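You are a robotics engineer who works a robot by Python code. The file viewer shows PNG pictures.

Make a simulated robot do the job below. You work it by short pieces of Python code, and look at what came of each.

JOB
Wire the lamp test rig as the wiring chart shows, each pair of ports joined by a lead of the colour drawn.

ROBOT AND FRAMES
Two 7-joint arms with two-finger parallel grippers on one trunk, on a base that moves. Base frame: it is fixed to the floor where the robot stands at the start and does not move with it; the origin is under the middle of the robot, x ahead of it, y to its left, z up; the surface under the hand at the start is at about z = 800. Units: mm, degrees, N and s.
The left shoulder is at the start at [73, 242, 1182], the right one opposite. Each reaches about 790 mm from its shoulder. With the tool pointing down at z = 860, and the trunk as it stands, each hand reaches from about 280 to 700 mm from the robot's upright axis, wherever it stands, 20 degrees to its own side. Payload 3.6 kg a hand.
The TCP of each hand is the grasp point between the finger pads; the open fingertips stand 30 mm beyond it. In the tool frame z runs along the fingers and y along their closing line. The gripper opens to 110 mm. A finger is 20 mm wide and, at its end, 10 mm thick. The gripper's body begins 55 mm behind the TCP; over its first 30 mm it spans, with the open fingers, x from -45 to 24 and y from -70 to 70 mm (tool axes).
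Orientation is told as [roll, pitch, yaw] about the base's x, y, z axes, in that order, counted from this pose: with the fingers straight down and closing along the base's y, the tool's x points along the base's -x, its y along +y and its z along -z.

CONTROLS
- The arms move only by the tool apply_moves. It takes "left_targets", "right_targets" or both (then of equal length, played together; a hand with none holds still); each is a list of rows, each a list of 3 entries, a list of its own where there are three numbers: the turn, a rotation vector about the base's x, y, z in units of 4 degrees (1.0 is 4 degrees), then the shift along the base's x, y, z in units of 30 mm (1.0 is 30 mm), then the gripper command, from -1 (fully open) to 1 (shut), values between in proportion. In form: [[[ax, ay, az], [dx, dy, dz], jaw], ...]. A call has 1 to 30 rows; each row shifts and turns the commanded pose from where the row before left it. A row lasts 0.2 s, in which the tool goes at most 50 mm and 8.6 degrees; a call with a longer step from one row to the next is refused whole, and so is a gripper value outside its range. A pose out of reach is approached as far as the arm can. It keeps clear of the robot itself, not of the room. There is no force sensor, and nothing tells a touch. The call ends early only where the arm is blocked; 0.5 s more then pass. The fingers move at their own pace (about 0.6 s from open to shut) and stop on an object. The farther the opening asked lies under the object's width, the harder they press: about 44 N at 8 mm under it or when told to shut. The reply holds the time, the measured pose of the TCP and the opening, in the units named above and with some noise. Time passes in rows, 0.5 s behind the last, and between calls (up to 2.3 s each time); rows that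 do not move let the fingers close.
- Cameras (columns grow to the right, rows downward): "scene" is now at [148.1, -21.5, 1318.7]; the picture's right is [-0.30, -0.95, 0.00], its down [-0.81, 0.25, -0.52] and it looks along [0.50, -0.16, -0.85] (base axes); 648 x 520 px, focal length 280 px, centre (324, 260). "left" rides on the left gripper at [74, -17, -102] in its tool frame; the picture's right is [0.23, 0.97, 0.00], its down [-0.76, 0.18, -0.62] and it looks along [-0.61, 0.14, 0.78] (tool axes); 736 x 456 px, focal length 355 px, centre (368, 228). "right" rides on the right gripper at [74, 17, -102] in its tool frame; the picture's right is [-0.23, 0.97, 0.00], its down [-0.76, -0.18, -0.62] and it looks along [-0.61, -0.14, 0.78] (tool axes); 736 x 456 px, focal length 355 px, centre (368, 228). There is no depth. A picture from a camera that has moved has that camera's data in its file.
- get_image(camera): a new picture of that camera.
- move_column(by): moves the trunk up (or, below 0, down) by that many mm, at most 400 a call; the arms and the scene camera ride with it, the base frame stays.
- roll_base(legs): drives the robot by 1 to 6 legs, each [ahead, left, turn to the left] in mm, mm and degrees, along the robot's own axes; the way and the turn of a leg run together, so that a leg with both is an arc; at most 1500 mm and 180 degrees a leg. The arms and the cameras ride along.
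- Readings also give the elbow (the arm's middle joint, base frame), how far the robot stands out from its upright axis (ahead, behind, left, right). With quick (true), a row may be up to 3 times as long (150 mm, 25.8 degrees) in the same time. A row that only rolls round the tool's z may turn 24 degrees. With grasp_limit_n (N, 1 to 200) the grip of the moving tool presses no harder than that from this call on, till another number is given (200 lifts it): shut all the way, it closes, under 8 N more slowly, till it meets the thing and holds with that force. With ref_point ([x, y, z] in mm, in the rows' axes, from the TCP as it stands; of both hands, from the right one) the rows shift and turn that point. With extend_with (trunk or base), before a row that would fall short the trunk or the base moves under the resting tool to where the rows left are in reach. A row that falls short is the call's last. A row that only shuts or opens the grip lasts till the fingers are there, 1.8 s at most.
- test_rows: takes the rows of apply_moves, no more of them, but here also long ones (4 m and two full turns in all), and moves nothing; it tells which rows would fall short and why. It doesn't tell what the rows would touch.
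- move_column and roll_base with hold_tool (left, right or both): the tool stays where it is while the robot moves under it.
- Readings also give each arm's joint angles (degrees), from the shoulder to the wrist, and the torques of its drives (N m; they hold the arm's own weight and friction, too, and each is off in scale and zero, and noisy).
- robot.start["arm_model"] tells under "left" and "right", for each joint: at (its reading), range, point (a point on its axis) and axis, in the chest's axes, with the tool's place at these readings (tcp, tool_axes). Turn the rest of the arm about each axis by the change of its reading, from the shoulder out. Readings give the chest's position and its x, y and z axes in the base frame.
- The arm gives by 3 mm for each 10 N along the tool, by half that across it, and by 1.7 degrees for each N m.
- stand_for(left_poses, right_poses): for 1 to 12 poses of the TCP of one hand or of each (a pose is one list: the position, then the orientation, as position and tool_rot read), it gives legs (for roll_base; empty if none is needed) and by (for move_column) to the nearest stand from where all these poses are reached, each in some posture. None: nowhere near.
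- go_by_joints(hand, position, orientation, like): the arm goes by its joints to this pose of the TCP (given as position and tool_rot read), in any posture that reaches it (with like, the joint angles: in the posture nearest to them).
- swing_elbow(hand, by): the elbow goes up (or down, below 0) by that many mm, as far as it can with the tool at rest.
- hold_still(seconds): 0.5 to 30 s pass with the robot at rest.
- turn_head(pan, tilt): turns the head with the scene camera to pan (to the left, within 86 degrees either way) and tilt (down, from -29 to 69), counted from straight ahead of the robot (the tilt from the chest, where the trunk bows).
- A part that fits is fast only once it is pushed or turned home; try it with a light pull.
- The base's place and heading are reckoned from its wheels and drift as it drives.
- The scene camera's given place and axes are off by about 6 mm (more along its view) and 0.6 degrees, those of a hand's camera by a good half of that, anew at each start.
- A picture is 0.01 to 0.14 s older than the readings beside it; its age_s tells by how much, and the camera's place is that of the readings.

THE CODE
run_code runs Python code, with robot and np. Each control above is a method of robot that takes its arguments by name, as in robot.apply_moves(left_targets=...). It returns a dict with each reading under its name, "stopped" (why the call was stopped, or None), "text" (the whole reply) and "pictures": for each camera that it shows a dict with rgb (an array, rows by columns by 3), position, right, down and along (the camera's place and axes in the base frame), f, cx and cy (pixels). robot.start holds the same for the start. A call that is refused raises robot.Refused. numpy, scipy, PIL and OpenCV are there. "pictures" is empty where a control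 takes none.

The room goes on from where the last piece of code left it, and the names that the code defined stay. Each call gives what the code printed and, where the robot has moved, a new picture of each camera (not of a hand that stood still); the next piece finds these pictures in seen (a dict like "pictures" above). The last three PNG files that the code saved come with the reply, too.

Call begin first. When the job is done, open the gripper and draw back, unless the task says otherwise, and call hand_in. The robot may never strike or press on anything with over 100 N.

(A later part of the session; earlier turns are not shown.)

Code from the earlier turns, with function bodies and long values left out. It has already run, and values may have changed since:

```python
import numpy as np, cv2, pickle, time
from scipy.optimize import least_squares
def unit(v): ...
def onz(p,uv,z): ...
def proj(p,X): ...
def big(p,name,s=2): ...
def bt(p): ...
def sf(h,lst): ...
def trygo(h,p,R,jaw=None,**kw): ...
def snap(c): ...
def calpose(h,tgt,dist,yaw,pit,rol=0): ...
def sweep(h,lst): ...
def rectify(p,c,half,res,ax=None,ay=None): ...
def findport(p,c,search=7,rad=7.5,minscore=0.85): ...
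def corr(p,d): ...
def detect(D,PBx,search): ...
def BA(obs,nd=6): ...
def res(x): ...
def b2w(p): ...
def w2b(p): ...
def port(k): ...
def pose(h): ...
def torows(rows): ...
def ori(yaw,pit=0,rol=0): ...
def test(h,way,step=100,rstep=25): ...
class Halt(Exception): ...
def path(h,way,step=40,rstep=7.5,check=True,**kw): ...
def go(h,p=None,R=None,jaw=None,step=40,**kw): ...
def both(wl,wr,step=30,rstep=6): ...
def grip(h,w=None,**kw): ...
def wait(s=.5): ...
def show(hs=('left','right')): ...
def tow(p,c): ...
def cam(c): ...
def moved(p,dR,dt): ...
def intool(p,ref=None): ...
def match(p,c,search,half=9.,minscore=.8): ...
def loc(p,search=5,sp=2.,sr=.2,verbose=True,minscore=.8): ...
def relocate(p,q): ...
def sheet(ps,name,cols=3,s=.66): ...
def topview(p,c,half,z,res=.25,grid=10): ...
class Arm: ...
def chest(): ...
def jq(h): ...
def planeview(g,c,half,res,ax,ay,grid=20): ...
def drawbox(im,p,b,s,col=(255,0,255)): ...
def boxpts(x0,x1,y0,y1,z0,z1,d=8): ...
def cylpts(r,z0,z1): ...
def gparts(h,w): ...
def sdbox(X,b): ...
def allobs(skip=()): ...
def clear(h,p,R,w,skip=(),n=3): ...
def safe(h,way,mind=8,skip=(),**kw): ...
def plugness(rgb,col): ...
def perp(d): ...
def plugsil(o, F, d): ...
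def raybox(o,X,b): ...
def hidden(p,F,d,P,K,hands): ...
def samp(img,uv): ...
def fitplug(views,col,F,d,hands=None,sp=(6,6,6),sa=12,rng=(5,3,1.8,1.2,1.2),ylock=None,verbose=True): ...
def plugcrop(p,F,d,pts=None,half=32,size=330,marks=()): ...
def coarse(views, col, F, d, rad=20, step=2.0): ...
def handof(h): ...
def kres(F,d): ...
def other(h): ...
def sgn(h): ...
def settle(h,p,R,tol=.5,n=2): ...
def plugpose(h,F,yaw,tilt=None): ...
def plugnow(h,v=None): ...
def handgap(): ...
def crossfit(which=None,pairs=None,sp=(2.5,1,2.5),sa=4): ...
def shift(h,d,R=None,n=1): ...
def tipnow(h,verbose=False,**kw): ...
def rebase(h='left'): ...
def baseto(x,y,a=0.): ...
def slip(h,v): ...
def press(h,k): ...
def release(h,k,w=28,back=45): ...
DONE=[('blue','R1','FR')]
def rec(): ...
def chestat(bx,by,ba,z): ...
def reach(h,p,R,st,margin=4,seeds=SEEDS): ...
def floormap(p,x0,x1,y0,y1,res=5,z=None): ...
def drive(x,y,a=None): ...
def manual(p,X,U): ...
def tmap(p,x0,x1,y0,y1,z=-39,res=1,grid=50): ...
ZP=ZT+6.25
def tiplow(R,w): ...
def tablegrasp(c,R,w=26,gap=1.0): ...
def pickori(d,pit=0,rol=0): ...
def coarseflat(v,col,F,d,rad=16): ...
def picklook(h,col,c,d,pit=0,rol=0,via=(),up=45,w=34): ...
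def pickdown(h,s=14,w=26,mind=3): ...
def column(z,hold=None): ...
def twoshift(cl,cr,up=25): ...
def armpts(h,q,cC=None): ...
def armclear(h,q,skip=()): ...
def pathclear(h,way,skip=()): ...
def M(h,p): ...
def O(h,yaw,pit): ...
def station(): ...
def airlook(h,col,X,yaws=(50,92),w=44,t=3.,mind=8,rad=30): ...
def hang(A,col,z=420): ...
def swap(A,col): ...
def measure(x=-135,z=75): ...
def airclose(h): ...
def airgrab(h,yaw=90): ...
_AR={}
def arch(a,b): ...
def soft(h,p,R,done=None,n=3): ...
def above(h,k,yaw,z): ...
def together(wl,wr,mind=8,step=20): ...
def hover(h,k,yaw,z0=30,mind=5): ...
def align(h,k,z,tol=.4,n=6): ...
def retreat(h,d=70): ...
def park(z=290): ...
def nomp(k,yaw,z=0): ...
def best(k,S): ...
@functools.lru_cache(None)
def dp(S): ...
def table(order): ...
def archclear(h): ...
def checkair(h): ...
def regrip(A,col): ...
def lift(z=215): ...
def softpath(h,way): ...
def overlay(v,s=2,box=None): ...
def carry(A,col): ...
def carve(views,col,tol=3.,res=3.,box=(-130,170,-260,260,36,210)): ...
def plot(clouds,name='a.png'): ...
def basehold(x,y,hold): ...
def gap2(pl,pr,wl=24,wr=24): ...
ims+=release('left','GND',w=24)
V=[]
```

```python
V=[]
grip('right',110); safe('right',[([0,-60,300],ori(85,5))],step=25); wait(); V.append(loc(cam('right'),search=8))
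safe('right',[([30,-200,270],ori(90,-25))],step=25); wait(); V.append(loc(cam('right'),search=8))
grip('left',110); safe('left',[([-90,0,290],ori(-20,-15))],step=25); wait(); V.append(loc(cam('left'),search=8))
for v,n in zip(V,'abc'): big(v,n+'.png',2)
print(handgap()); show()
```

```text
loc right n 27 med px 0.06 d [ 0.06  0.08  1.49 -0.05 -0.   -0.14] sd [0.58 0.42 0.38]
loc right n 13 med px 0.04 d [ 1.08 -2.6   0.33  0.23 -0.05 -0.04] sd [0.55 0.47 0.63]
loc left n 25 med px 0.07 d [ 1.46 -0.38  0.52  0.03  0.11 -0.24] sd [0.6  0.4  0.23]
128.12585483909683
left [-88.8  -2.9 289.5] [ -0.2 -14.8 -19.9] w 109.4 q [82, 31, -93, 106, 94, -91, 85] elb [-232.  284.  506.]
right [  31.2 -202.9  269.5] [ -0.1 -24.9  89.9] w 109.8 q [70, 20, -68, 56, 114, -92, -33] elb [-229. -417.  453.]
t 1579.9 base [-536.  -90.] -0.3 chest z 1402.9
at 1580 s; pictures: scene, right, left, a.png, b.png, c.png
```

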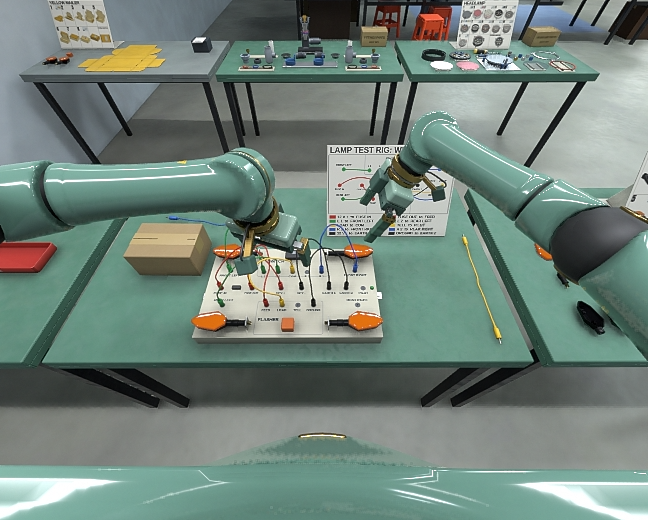

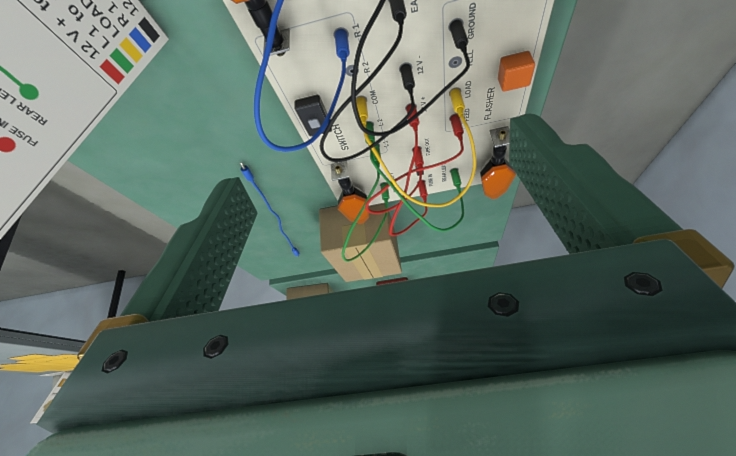

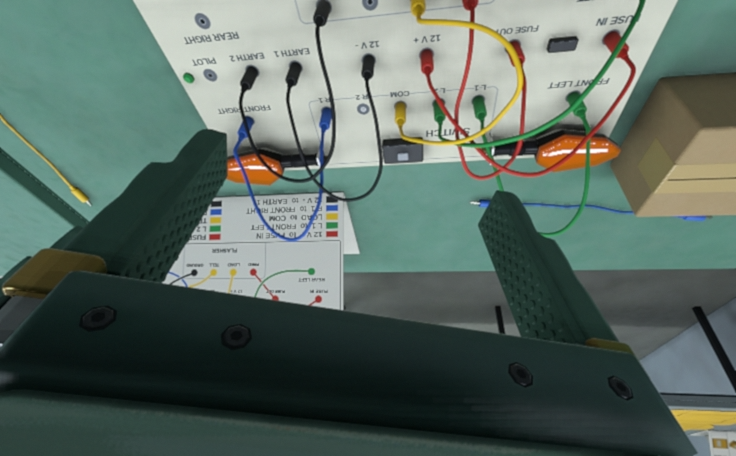

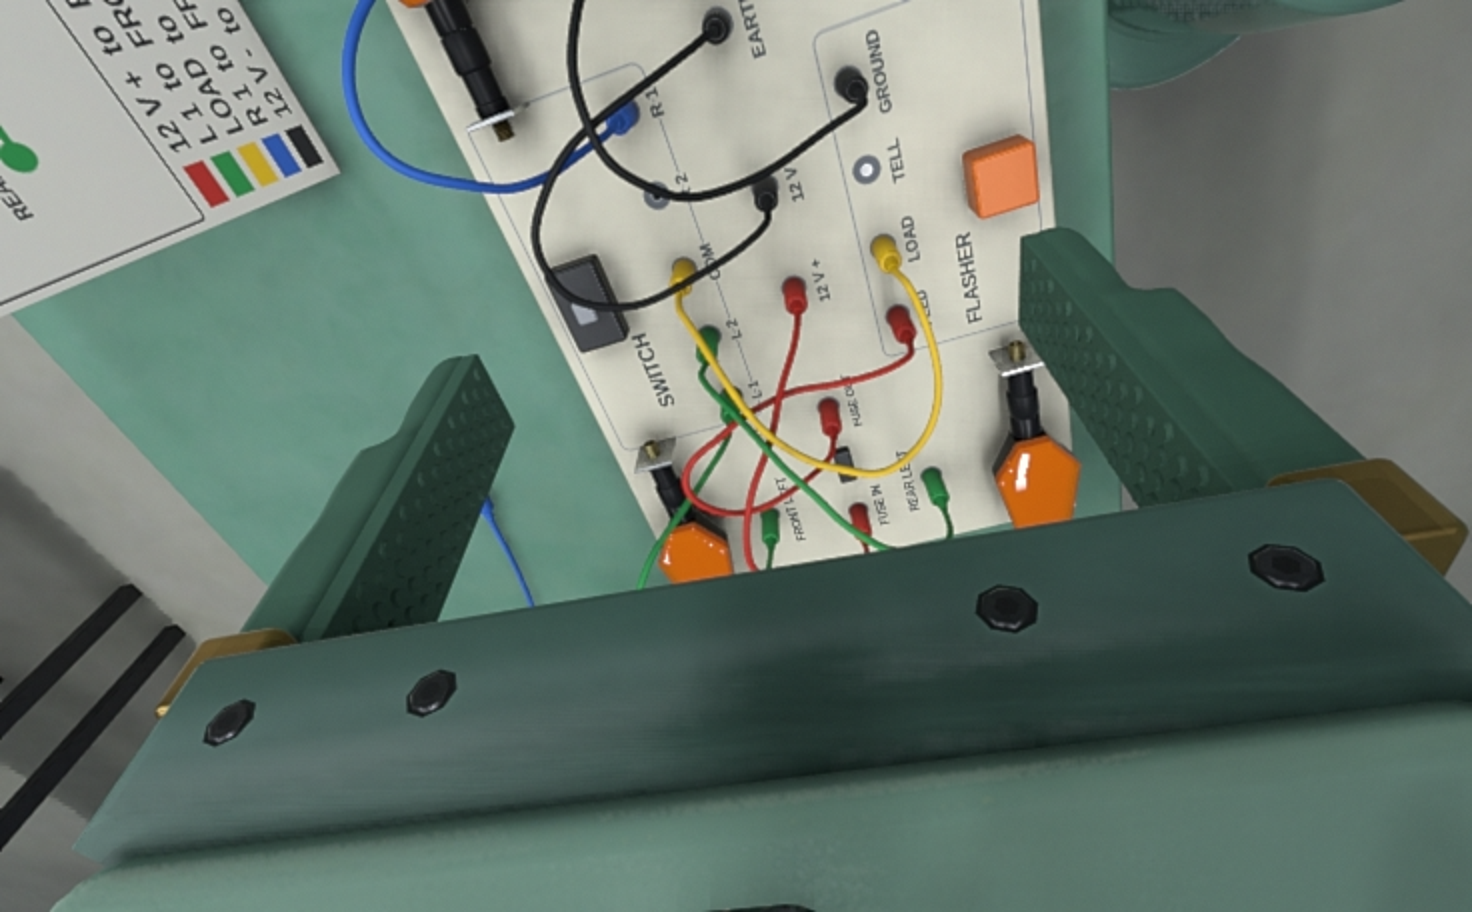

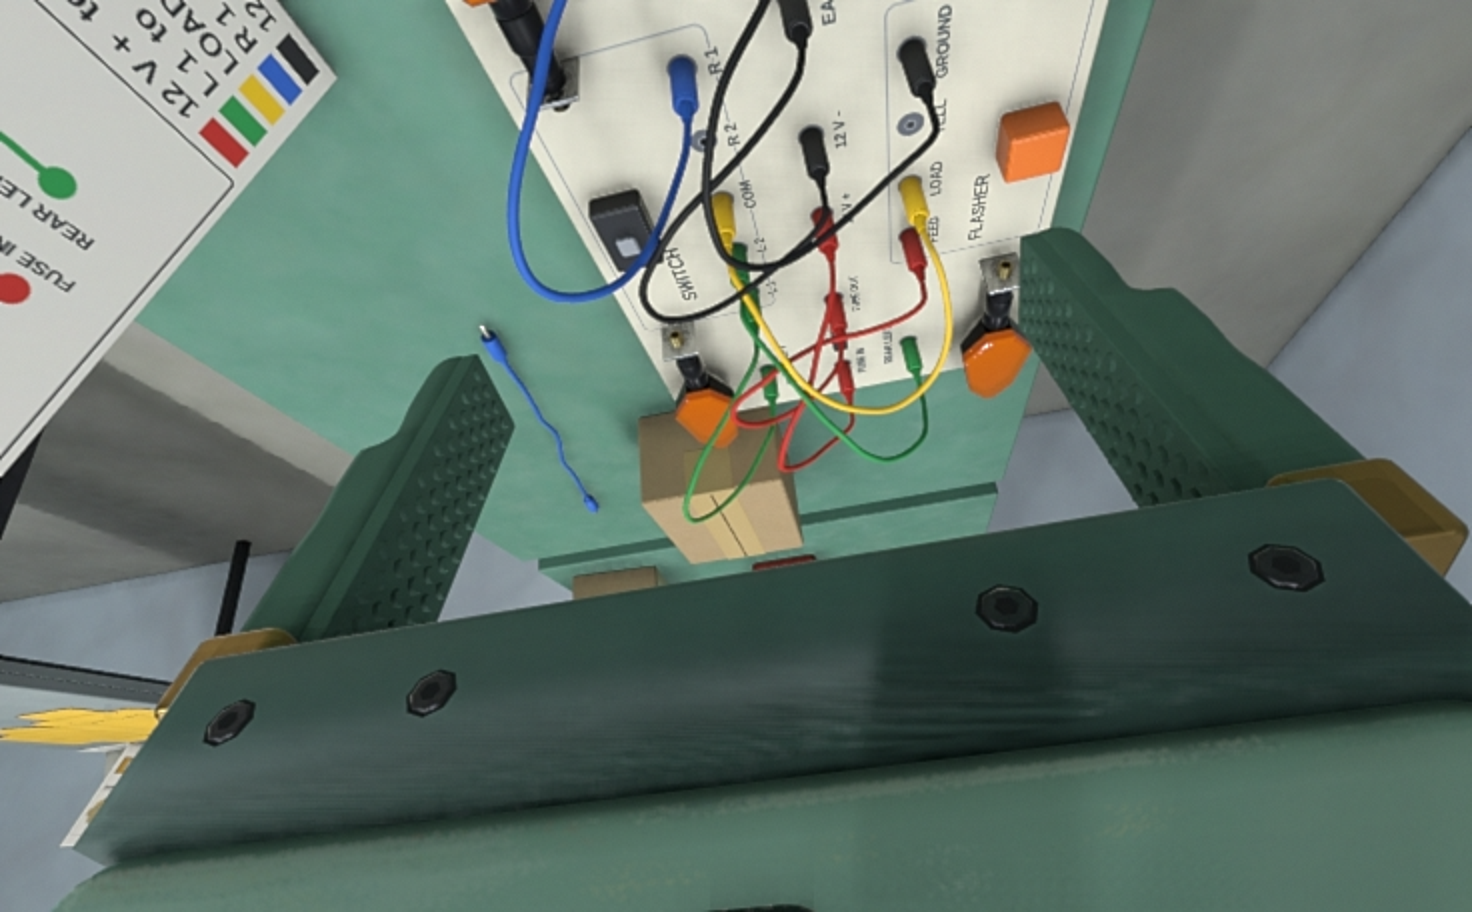

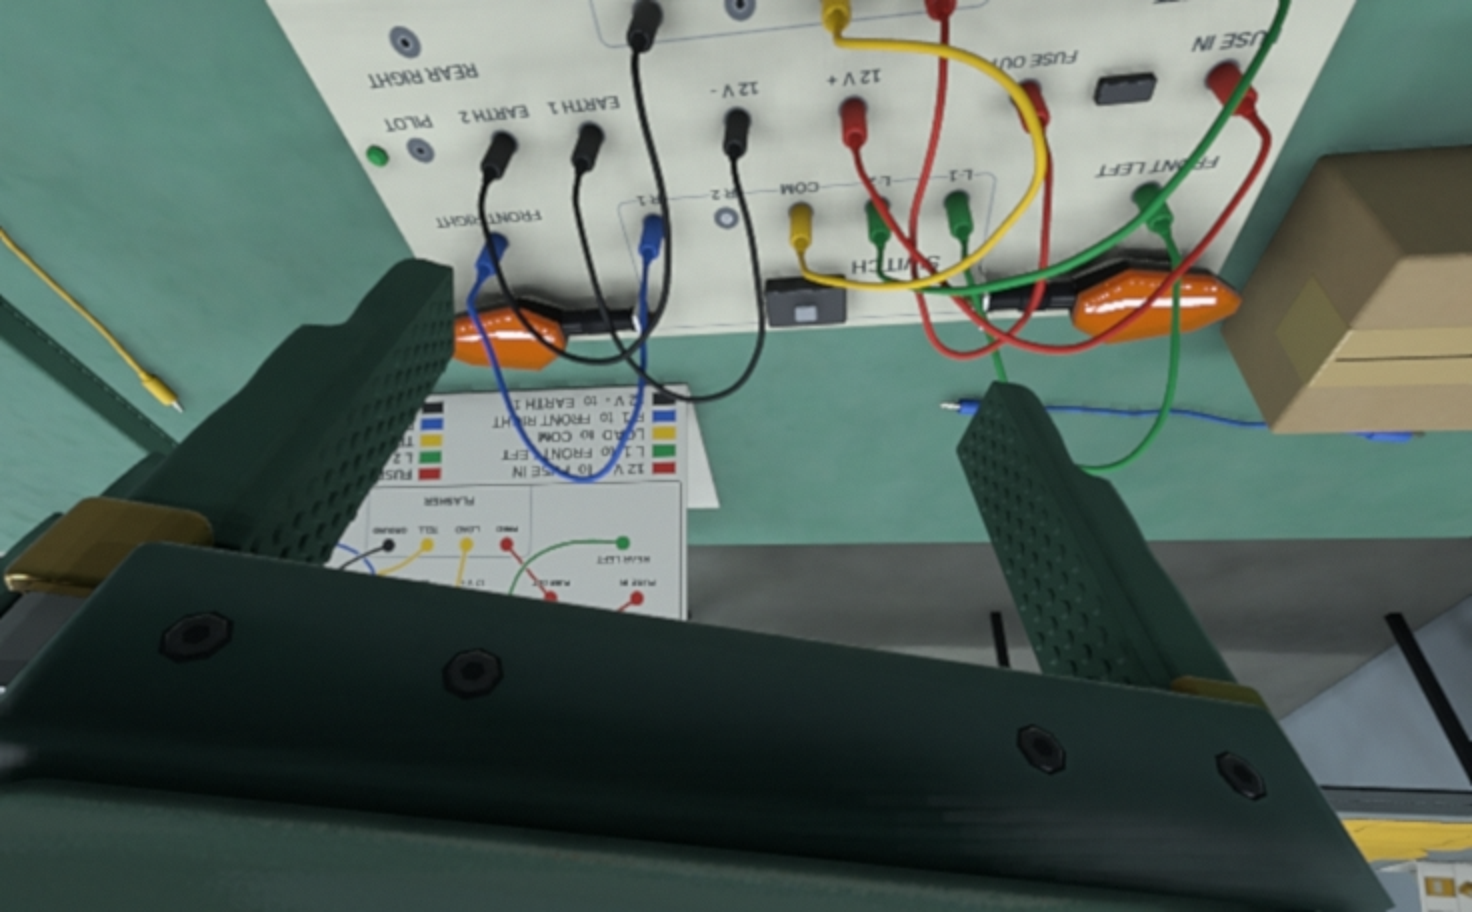

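```python
CL={
('VM','E1'):[[(765,230),(740,255),(700,282),(660,302),(620,307),(580,302),(550,280),(535,240),(545,190),(575,145),(620,100),(670,62),(712,30)],
 [(820,180),(825,215),(805,250),(770,280),(720,308),(680,320),(652,312),(643,285),(660,240),(700,190),(750,135),(790,90),(803,45)],
 [(738,190),(752,250),(762,320),(752,368),(725,394),(690,399),(650,380),(615,335),(590,270),(577,205),(583,170)]],
('GND','E2'):[[(862,100),(830,125),(790,155),(740,185),(690,198),(640,188),(600,150),(578,100),(573,50),(580,0)],
 [(928,100),(935,130),(915,160),(870,200),(820,240),(775,265),(740,265),(715,240),(707,190),(713,120),(735,55),(765,0)],
 [(636,80),(650,140),(665,210),(666,280),(652,330),(625,355),(590,360),(550,348),(510,305),(487,250),(483,200)]],
('R1','FR'):[[(615,125),(580,160),(540,182),(490,189),(430,181),(380,155),(352,110),(348,60),(365,0)],
 [(688,115),(688,160),(672,220),(640,270),(600,294),(560,297),(525,275),(514,220),(522,140),(545,50),(558,0)],
 [(648,260),(643,320),(642,380),(628,440),(605,472),(580,480),(550,465),(520,425),(490,360),(472,305),(482,275)]],
('COM','LOAD'):[[(682,315),(710,365),(750,420),(800,458),(860,473),(905,462),(933,420),(938,370),(925,310),(895,268)],
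 [(728,250),(735,280),(765,335),(810,390),(860,411),(905,405),(938,370),(948,320),(940,265),(920,225)],
 [(808,272),(850,284),(910,286),(965,268),(1015,225),(1040,165),(1030,105),(990,68),(930,48),(870,43),(838,38)]]}
def segd(U,Q):
    A=Q[:-1];D=Q[1:]-A; t=np.clip(((U[:,None]-A)*D).sum(-1)/((D*D).sum(-1)+1e-9),0,1)
    return np.linalg.norm(U[:,None]-A-t[...,None]*D,axis=-1).min(1)
def fitloop(a,b,views,pts,lean=(30,0),s=2):
    X0=arch(a,b).copy(); X0[2:-2,:2]+=np.outer((X0[2:-2,2]-38)/120,lean)
    def mk(x): return np.vstack([X0[:2],x.reshape(-1,3),X0[-2:]])
    def res(x):
        X=mk(x); L=np.linalg.norm(np.diff(X[1:-1],axis=0),axis=1)
        o=[(L-292/30)*1.5,np.diff(X,2,axis=0).ravel()*.6,np.diff(X,3,axis=0).ravel()*1.]
        for v,u in zip(views,pts): o.append(segd(np.array(u,float)/s-.25,proj(v,X))*1.)
        return np.concatenate(o)
    r=least_squares(res,X0[2:-2].ravel(),max_nfev=150); X=mk(r.x)
    print(a,b,'rms px',[round(float(np.sqrt((segd(np.array(u,float)/s-.25,proj(v,X))**2).mean())),2) for v,u in zip(views,pts)])
    return X
for (a,b),pts in CL.items():
    X=fitloop(a,b,V,pts,lean=(0,50) if a=='COM' else (35,0)); _AR[a,b]=X; print(X[1:-1:3].round().astype(int).tolist())
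```

```text
VM E1 rms px [0.74, 0.58, 0.85]
[[0, -30, 38], [7, -24, 65], [30, -19, 82], [57, -18, 93], [82, -28, 105], [93, -53, 112], [82, -79, 108], [60, -94, 97], [35, -102, 83], [12, -107, 64], [0, -110, 38]]
GND E2 rms px [0.78, 0.69, 0.62]
[[-55, -66, 38], [-47, -63, 64], [-23, -58, 81], [2, -56, 96], [27, -61, 112], [45, -80, 123], [49, -108, 122], [41, -133, 108], [26, -149, 89], [9, -157, 66], [0, -160, 38]]
R1 FR rms px [0.47, 0.46, 0.64]
[[58, -88, 38], [61, -86, 67], [71, -84, 96], [86, -87, 121], [105, -99, 140], [118, -122, 146], [111, -147, 134], [98, -164, 113], [84, -177, 90], [69, -187, 66], [62, -190, 38]]
COM LOAD rms px [0.67, 0.59, 0.72]
[[58, 0, 38], [54, 10, 65], [45, 30, 85], [34, 53, 100], [17, 75, 110], [-7, 92, 113], [-36, 96, 107], [-56, 80, 94], [-62, 54, 82], [-60, 30, 65], [-55, 22, 38]]
at 1580 s; pictures: none, as the robot has not moved
```

```python
grip('left',44); grip('right',44)
safe('left',[([-190,130,400],ori(-55,-15))],step=25)
safe('right',[([-100,-330,380],ori(40,-10))],step=25)
baseto(-490,-300); column(1290); show()
safe('right',[([-110,-520,200],ori(5,0))],step=25); wait()
v=cam('right'); big(v,'a.png',1.5); show()
```

```text
left [-142.   -83.4  295.7] [  0.2 -15.1 -55. ] w 44.7 q [87, 68, -75, 136, 122, -101, 45] elb [-298.  212.  436.]
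right [ -54.  -542.3  274.9] [  0.  -10.   40.2] w 43.4 q [91, 57, -82, 116, 120, -103, 51] elb [-254. -792.  436.]
t 1590.3 base [-490. -310.] -0.4 chest z 1290.3
left [-142.   -82.7  295. ] [  0.1 -15.1 -55. ] w 44.7 q [87, 68, -75, 136, 122, -101, 45] elb [-296.  212.  435.]
right [-109.7 -518.8  198.6] [ 0.2 -0.1  4.9] w 43.4 q [89, 53, -95, 122, 114, -101, 96] elb [-237. -779.  425.]
t 1592.2 base [-490. -310.] -0.4 chest z 1291.1
at 1592 s; pictures: scene, right, left, a.png
```

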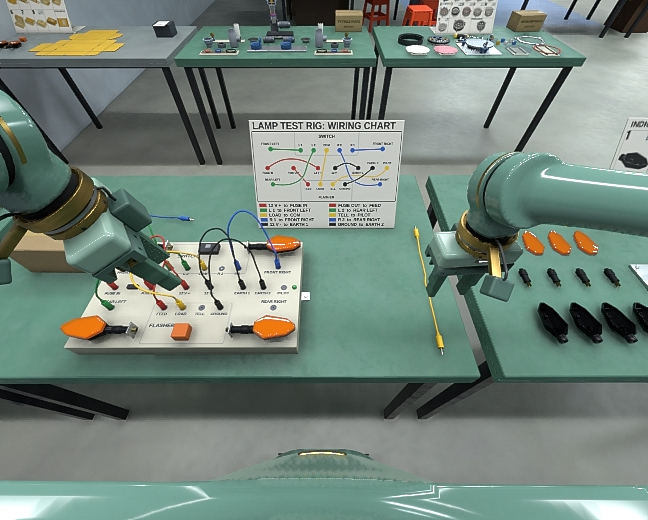

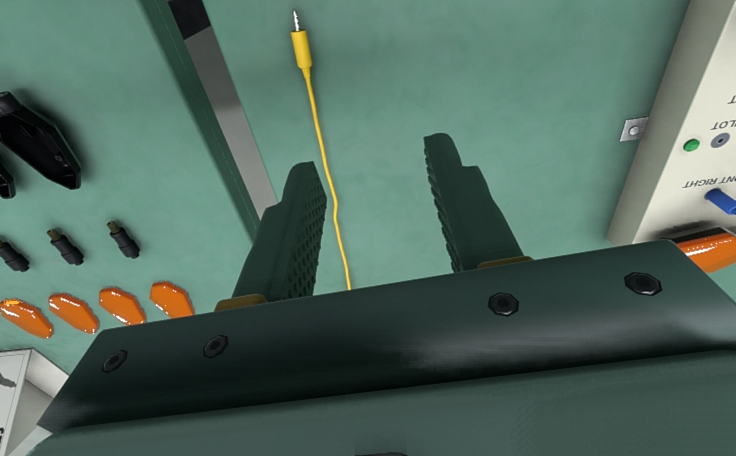

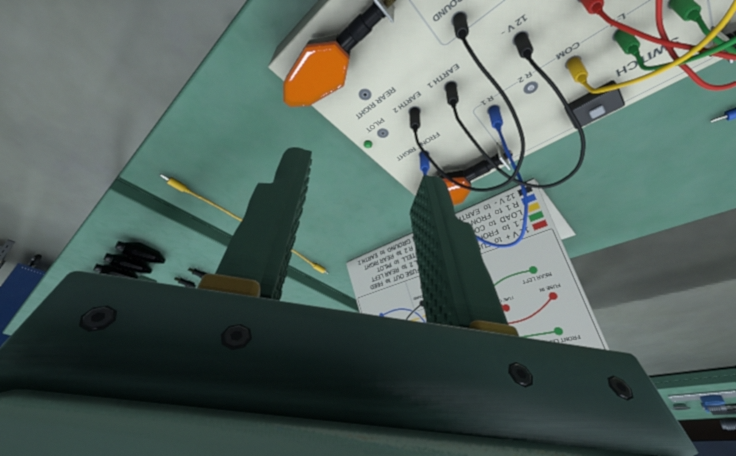

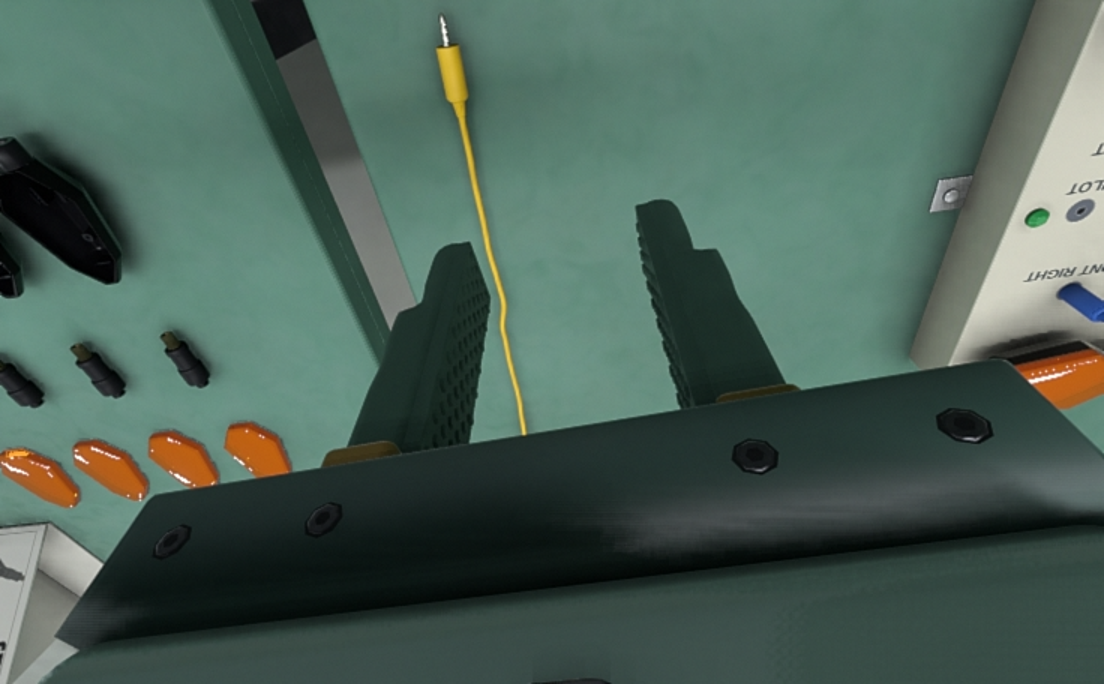

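```python
a=onz(v,(298,31),ZP); b=onz(v,(305,68),ZP); print(a,b)
c=(a+b)/2; d=unit(a-b)
ims=[picklook('right','yellow',c[:2],d[:2])]; sheet(ims,'a.png',1,1); show()
```

```text
[-134.47 -575.36  -38.75] [-104.83 -576.93  -38.75]
coarse 1.00 [-1.   0.5  0. ]
plug F [-136.06 -574.79  -38.74] d [-1.    0.05 -0.02] n [[24, 13, 6, 6, 1]] med 0.13 sd [0.12 0.07 0.15 1.57 0.29]
left [-142.1  -82.8  295. ] [  0.1 -15.1 -55. ] w 44.7 q [87, 68, -75, 136, 122, -101, 45] elb [-296.  212.  435.]
right [-117.2 -579.5   33.1] [-0.3  0.1 -3.1] w 33.5 q [66, 55, -98, 109, 86, -80, 85] elb [-273. -788.  347.]
t 1595.2 base [-490. -310.] -0.4 chest z 1291.1
at 1595 s; pictures: scene, right, a.png
```

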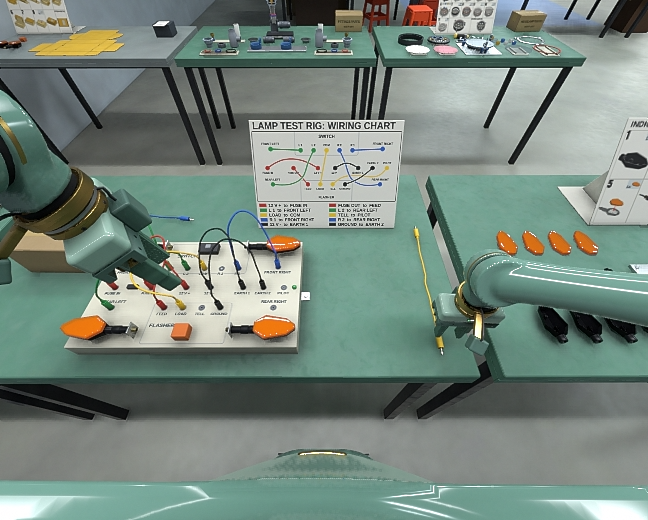

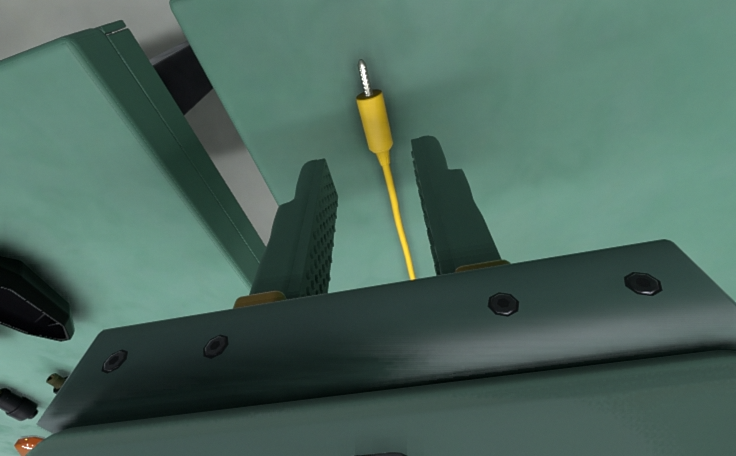

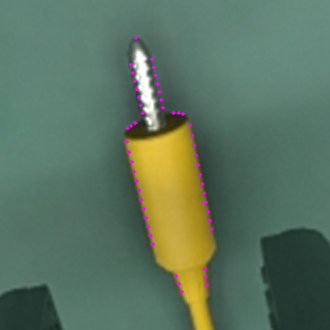

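```python
ims=[pickdown('right',w=24)]; p,R=pose('right')
safe('right',[(p+[0,0,60],R,None,12),([p[0]+20,p[1],200],R),([p[0]+30,p[1]+5,300],R)],step=18,mind=1)
sheet(ims,'a.png',1,1); show()
```

```text
[(62.5, 'body', 'tableR'), (71.1, 'finger', 'tableR')]
miss [-0.14 -0.62  0.3 ]
width 10.7
left [-141.9  -82.9  294.9] [  0.1 -15.1 -55. ] w 44.7 q [87, 68, -75, 136, 122, -101, 45] elb [-296.  212.  435.]
right [ -93.9 -570.   298.3] [-0.2 -0.2 -3. ] w 10.7 q [102, 59, -90, 119, 134, -114, 100] elb [-266. -802.  469.]
t 1603.1 base [-490. -310.] -0.4 chest z 1291.0
at 1603 s; pictures: scene, right, a.png
```

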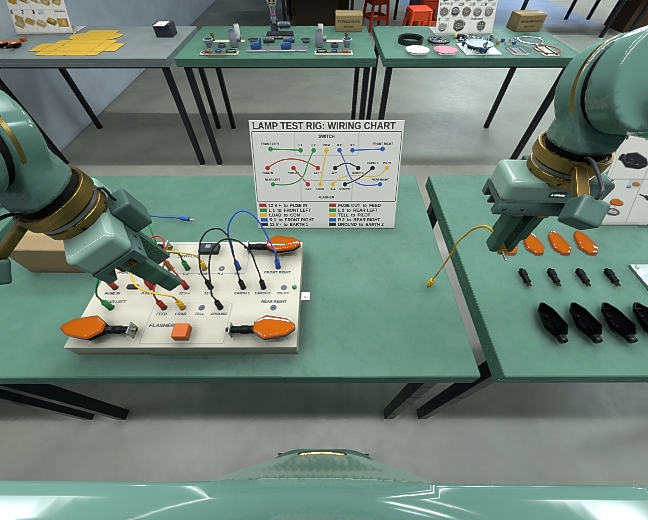

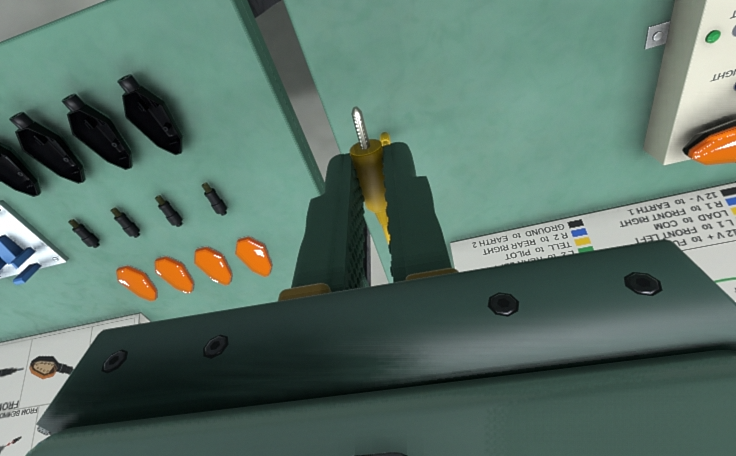

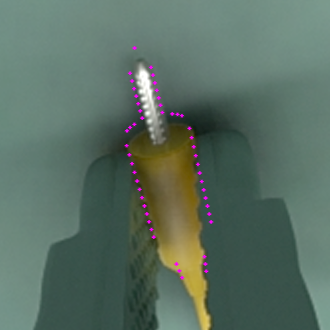

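```python
ims=carry('right','yellow'); sheet(ims,'a.png',2,1); checkair('left'); show()
```

```text
loc right n 18 med px 0.03 d [-0.37 -3.19  1.36 -0.04  0.16 -0.2 ] sd [1.23 1.23 1.01]
coarse [ 2.5  5.  10. ] score 0.98
plug F [-169.63   -1.09   85.82] d [ 0.01 -0.03 -1.  ] n [[24, 10, 6, 11, 1], [24, 7, 6, 11, 1]] med 0.24 sd [0.09 0.15 0.13 0.48 0.3 ]
left [-169.4   45.6  171.6] [  0.1 -32.2 -92.2] w 44.7 q [54, 33, -77, 97, 95, -68, -17] elb [-321.  388.  370.]
right [-169.   -85.7  420.8] [ 0.1 -7.9 89.8] w 10.7 q [102, 31, -90, 105, 135, -104, 16] elb [-276. -380.  589.]
t 1634.5 base [-582.   -1.] -0.7 chest z 1378.9
at 1634 s; pictures: scene, right, left, a.png
```

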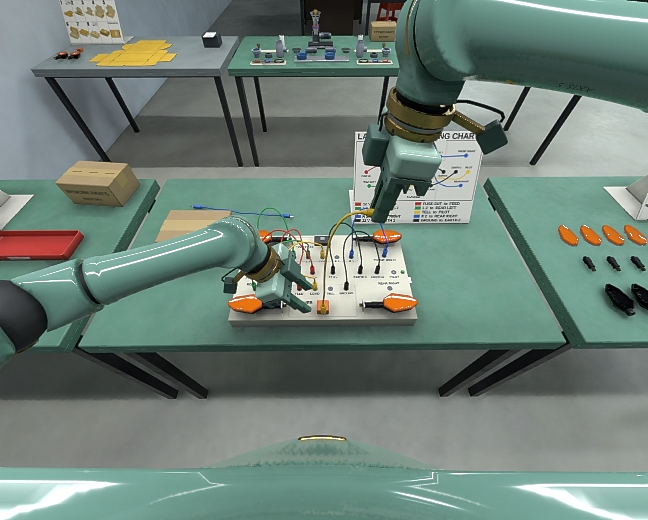

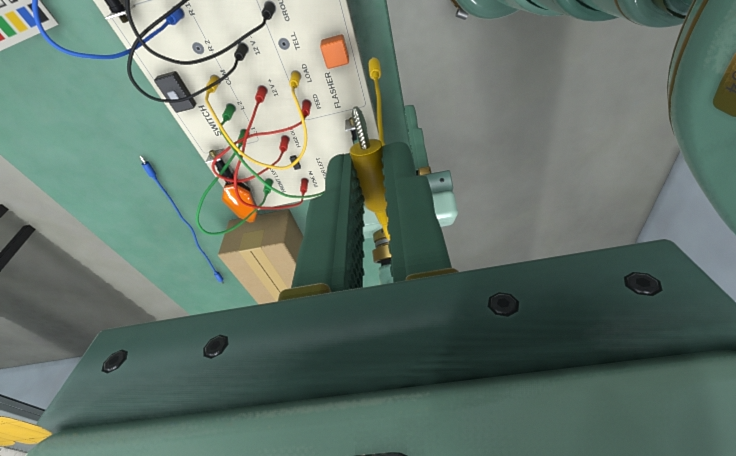

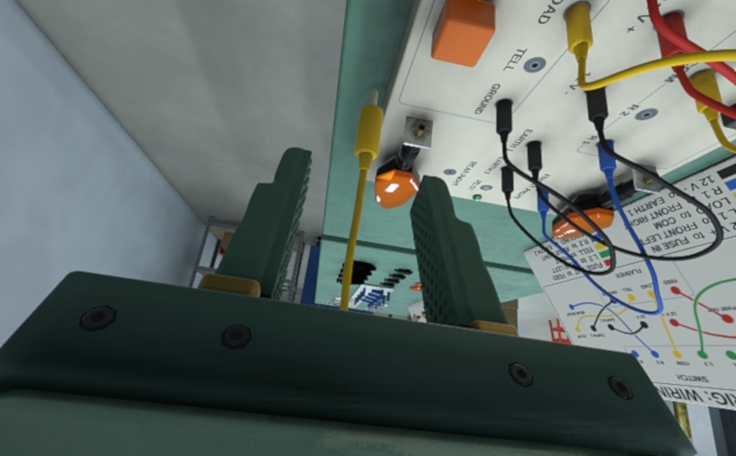

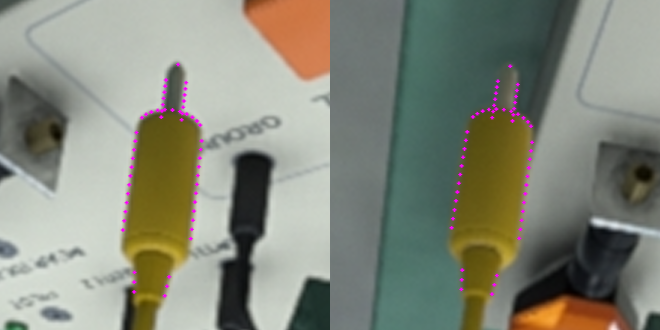

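```python
ims=airgrab('left'); ims+=swap('right','yellow'); sheet(ims,'a.png',3,1); checkair('right'); show()
```

```text
before closing [ 0.74  0.02 -1.39]
width 10.9
coarse [ 0. -5. -5.] score 0.93
plug F [-171.85  -12.44   89.53] d [ 0.01  0.15 -0.99] n [[24, 6, 6, 11, 1], [24, 6, 6, 11, 1]] med 0.14 sd [0.09 0.15 0.14 0.48 0.32]
left [-171.1   58.1  375.2] [ -0.2  -9.9 -90.2] w 10.9 q [91, 29, -84, 107, 126, -104, 21] elb [-258.  368.  534.]
right [-172.6  -58.9  187.9] [  0.3 -31.9  91.9] w 43.5 q [63, 36, -86, 99, 100, -63, -18] elb [-318. -399.  405.]
t 1656.9 base [-582.   -1.] -0.7 chest z 1379.0
at 1657 s; pictures: scene, right, left, a.png
```

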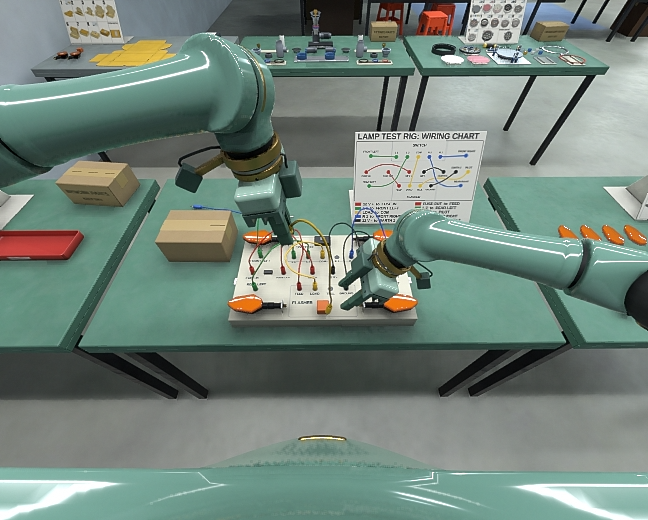

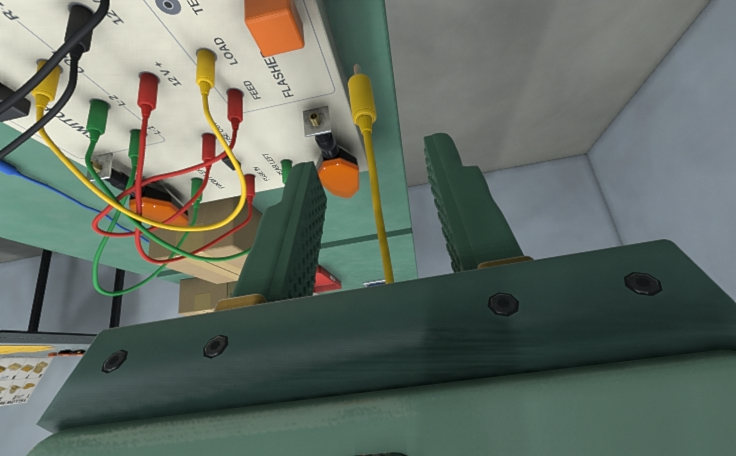

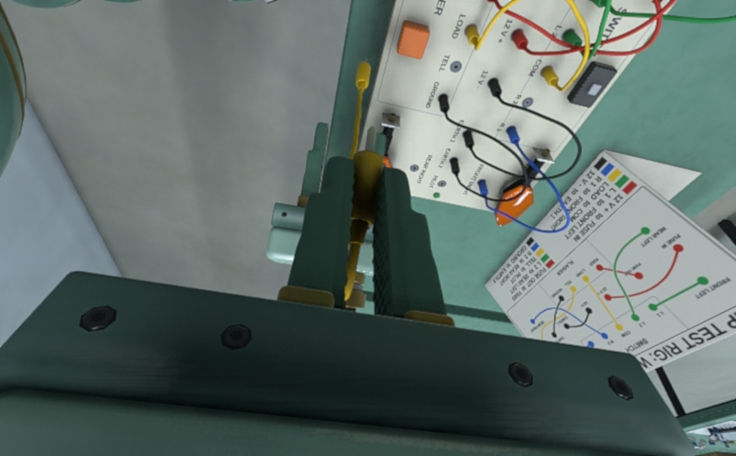

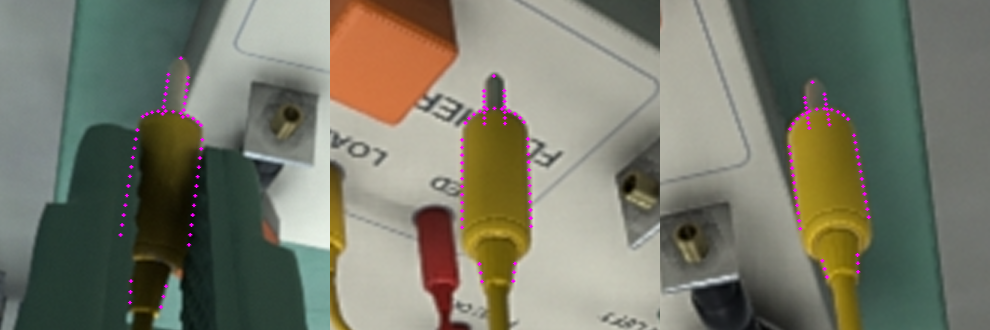

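```python
ims=airgrab('right'); ims=measure(); sheet(ims,'a.png',4,1)
for y in(-20,-10,0,10): print('TELL',y,clear('left',*above('left','TELL',y,0),22,skip=('rig','table')),soft('left',*above('left','TELL',y,0)))
for y in(45,60,75,90): print('PILOT',y,clear('right',*above('right','PILOT',y,0),22,skip=('rig','table')),soft('right',*above('right','PILOT',y,0)))
for st in[(-530,-110,0,1330),(-540,-120,0,1330)]:
    print(st,reach('left',*above('left','TELL',0,0),st),reach('right',*above('right','PILOT',65,0),st))
```

```text
before closing [ 1.12 -0.15 -0.8 ]
width 10.6
loc left n 11 med px 0.02 d [-0.5   0.93 -0.89 -0.05  0.02 -0.12] sd [0.18 0.23 0.26]
loc right n 14 med px 0.03 d [-0.31  0.57 -0.05  0.03  0.01 -0.12] sd [0.16 0.21 0.18]
plug F [ 8.3   0.33 35.71] d [ 0.54 -0.01  0.84] n [[0, 10, 3, 11, 1], [6, 12, 4, 11, 1]] med 0.27 sd [0.07 0.08 0.09 0.31 0.34]
left tip [17.01  0.25 49.36] theta 32.5
plug F [ 8.16  0.68 37.69] d [0.53 0.01 0.85] n [[1, 10, 2, 11, 1], [8, 12, 4, 11, 1]] med 0.27 sd [0.07 0.08 0.08 0.41 0.36]
right tip [16.8   0.93 51.39] theta 32.2
TELL -20 [(7.2, 'finger', 'plugLOAD'), (13.7, 'finger', 'plugGND'), (21.9, 'finger', 'flasher')] [(10, 'body', 'COM-LOAD'), (14, 'finger', 'COM-LOAD'), (15, 'finger', 'GND-E2')]
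TELL -10 [(9.9, 'finger', 'plugLOAD'), (11.3, 'finger', 'plugGND'), (24.5, 'finger', 'flasher')] [(15, 'finger', 'GND-E2'), (16, 'finger', 'COM-LOAD'), (18, 'body', 'COM-LOAD')]
TELL 0 [(10.5, 'finger', 'plugGND'), (11.5, 'finger', 'plugLOAD'), (22.8, 'finger', 'flasher')] [(16, 'finger', 'COM-LOAD'), (16, 'finger', 'GND-E2'), (24, 'body', 'COM-LOAD')]
TELL 10 [(8.9, 'finger', 'plugGND'), (12.2, 'finger', 'plugLOAD'), (19.1, 'finger', 'flasher')] [(14, 'finger', 'GND-E2'), (16, 'finger', 'COM-LOAD'), (33, 'body', 'COM-LOAD')]
PILOT 45 [(3.6, 'finger', 'led'), (21.5, 'finger', 'plugE2'), (24.1, 'body', 'lampRR')] [(27, 'finger', 'GND-E2'), (47, 'finger', 'R1-FR'), (68, 'body', 'GND-E2')]
PILOT 60 [(6.6, 'finger', 'led'), (24.8, 'finger', 'plugE2'), (25.5, 'body', 'lampRR')] [(33, 'finger', 'GND-E2'), (41, 'finger', 'R1-FR'), (72, 'body', 'GND-E2')]
PILOT 75 [(9.3, 'finger', 'led'), (29.7, 'finger', 'plugE2'), (30.8, 'body', 'lampRR')] [(37, 'finger', 'R1-FR'), (38, 'finger', 'GND-E2'), (69, 'body', 'R1-FR')]
PILOT 90 [(12.1, 'finger', 'led'), (33.1, 'finger', 'plugE2'), (33.5, 'finger', 'plugFR')] [(36, 'finger', 'R1-FR'), (40, 'finger', 'GND-E2'), (56, 'body', 'R1-FR')]
(-530, -110, 0, 1330) [ 53.68  23.99 -93.51  91.88  40.97 -80.62 109.24] [ 50.36  27.63 -72.28  69.29  87.06 -51.98 -20.06]
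(-540, -120, 0, 1330) [ 53.94  24.97 -92.75  90.75  41.02 -78.44 106.83] [ 51.15  24.84 -71.81  65.59  87.72 -52.48 -21.32]
at 1666 s; pictures: scene, right, left, a.png
```

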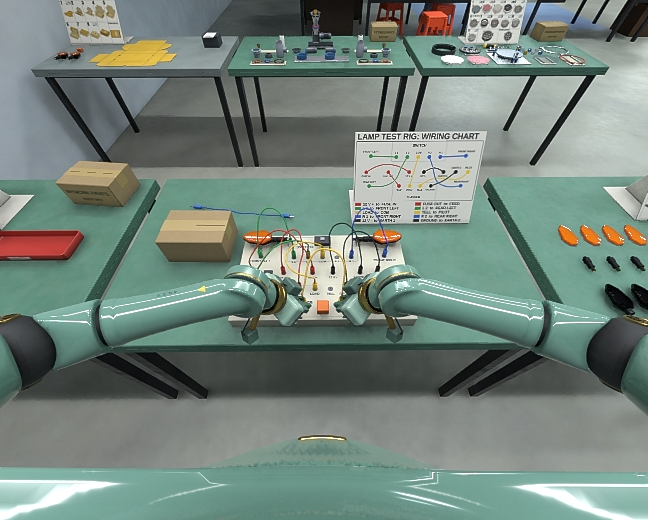

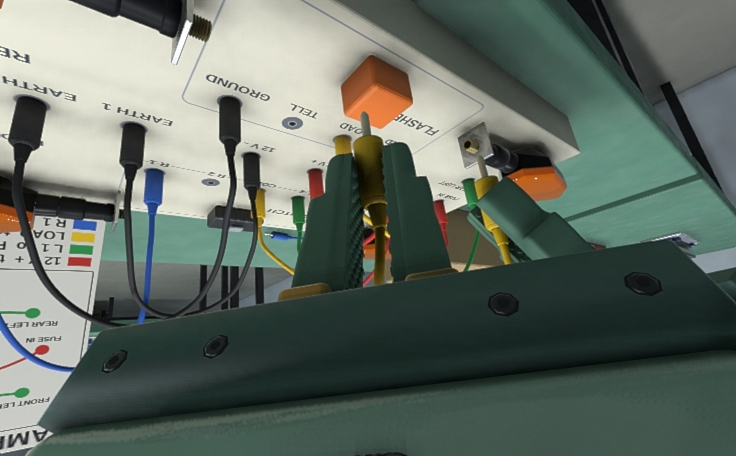

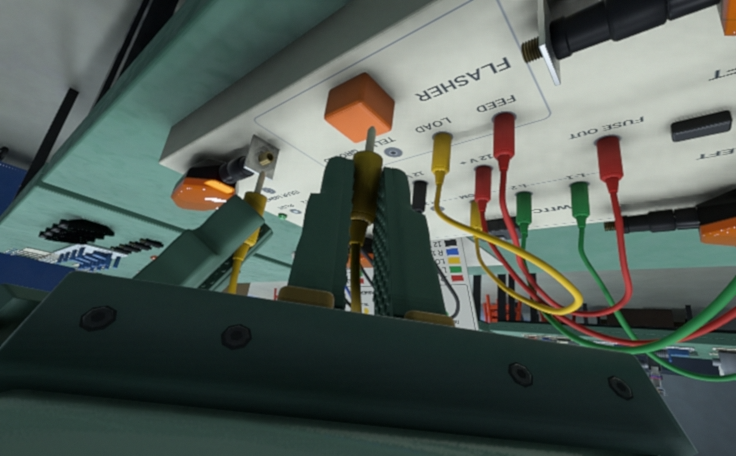

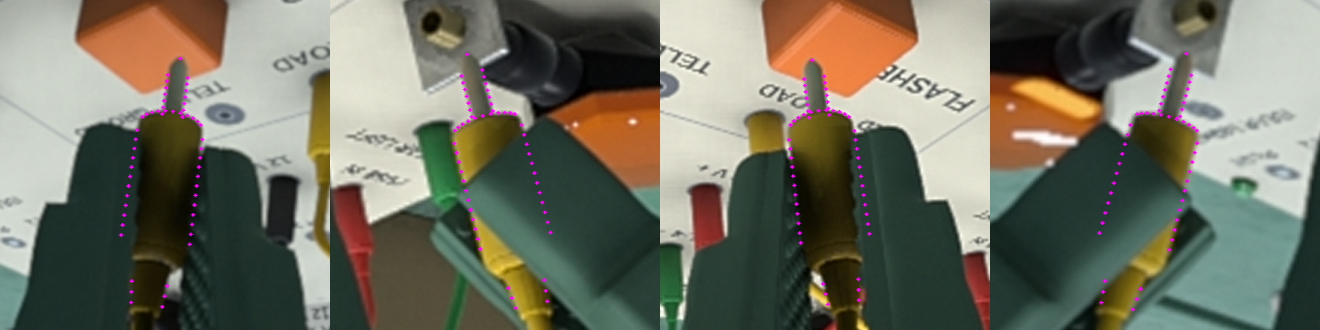

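```python
lift(130); column(1330,'both'); baseto(-545,-105); rebase('left')
wl=[plugpose('left',[-105,-30,115],-15),above('left','TELL',-3,70)]
wr=[plugpose('right',[-75,-195,115],68),above('right','PILOT',78,70)]
print([gap2(a,b) for a,b in zip(wl,wr)],softpath('left',wl),softpath('right',wr))
together(wl,wr); show()
```

```text
loc left n 17 med px 0.04 d [-2.61  0.73  0.57  0.01 -0.02 -0.19] sd [0.26 0.21 0.24]
[113.9, 142.4] (17, 'finger', 'GND-E2') (47, 'finger', 'GND-E2')
left [-65.7 -22.1 103.8] [  0.6 -32.4  -3.4] w 10.9 q [47, 25, -73, 100, 47, -94, 97] elb [-291.  244.  277.]
right [   0.1 -225.9  106.9] [ -0.9 -32.1  78.6] w 10.5 q [60, 28, -72, 66, 106, -66, -34] elb [-268. -466.  334.]
t 1674.8 base [-546. -102.] -1.3 chest z 1330.8
at 1675 s; pictures: scene, right, left
```

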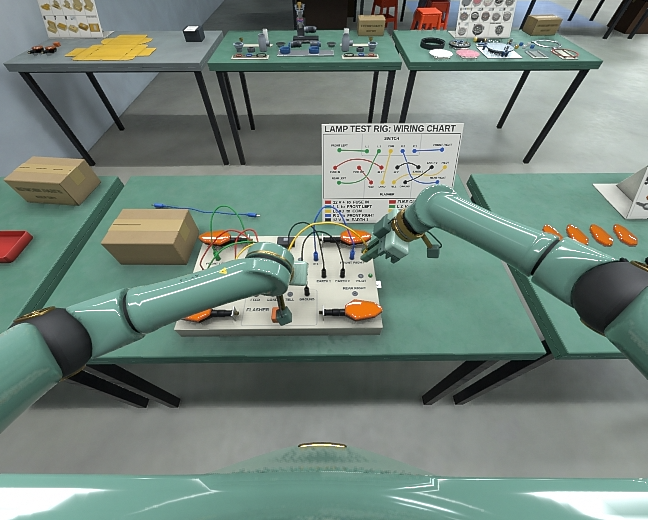

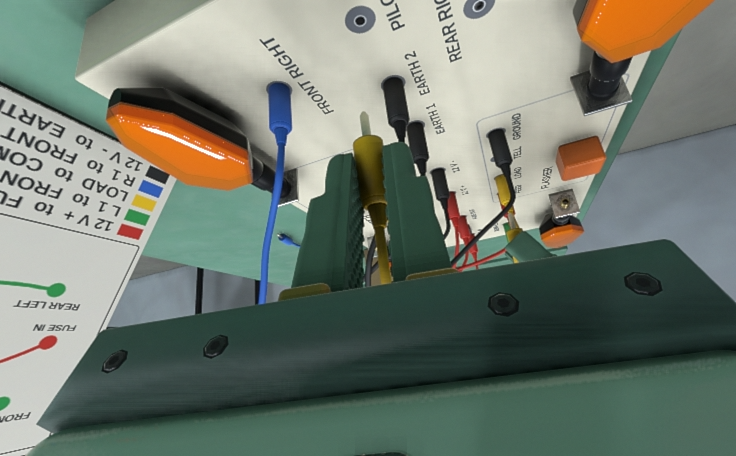

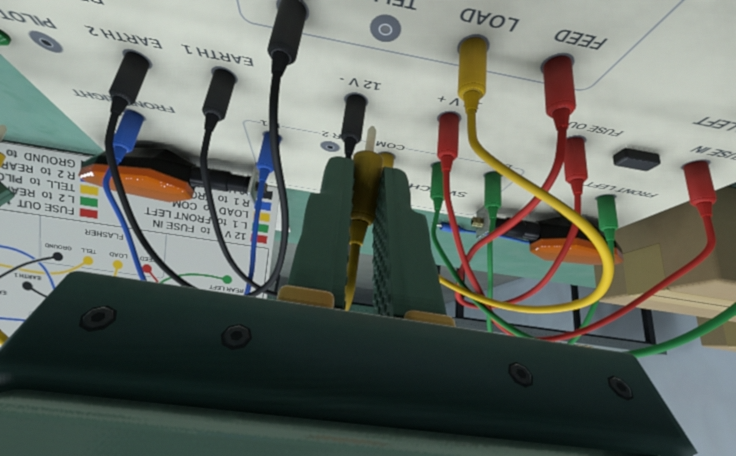

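```python
together([above('left','TELL',-3,45)],[above('right','PILOT',78,45)],step=12)
ims=hover('right','PILOT',78,z0=15)+hover('left','TELL',-3,z0=15); sheet(ims,'a.png',2,1)
```

```text
clear at seat [(11.1, 'finger', 'led'), (29.9, 'finger', 'plugFR'), (30.5, 'finger', 'plugE2')] [(36, 'finger', 'R1-FR'), (39, 'finger', 'GND-E2'), (67, 'body', 'R1-FR')]
 align PILOT tries 3 err [ 0.03 -0.14  0.48] tilt [0.25 0.09] n 12 sd [0.1  0.12 0.11]
clear at seat [(6.6, 'finger', 'plugGND'), (7.1, 'finger', 'plugLOAD'), (23.4, 'finger', 'flasher')] [(15, 'finger', 'GND-E2'), (16, 'finger', 'COM-LOAD'), (22, 'body', 'COM-LOAD')]
 align TELL tries 4 err [-0.14  0.32  0.51] tilt [-0.19 -0.22] n 18 sd [0.05 0.05 0.04]
at 1684 s; pictures: scene, right, left, a.png
```

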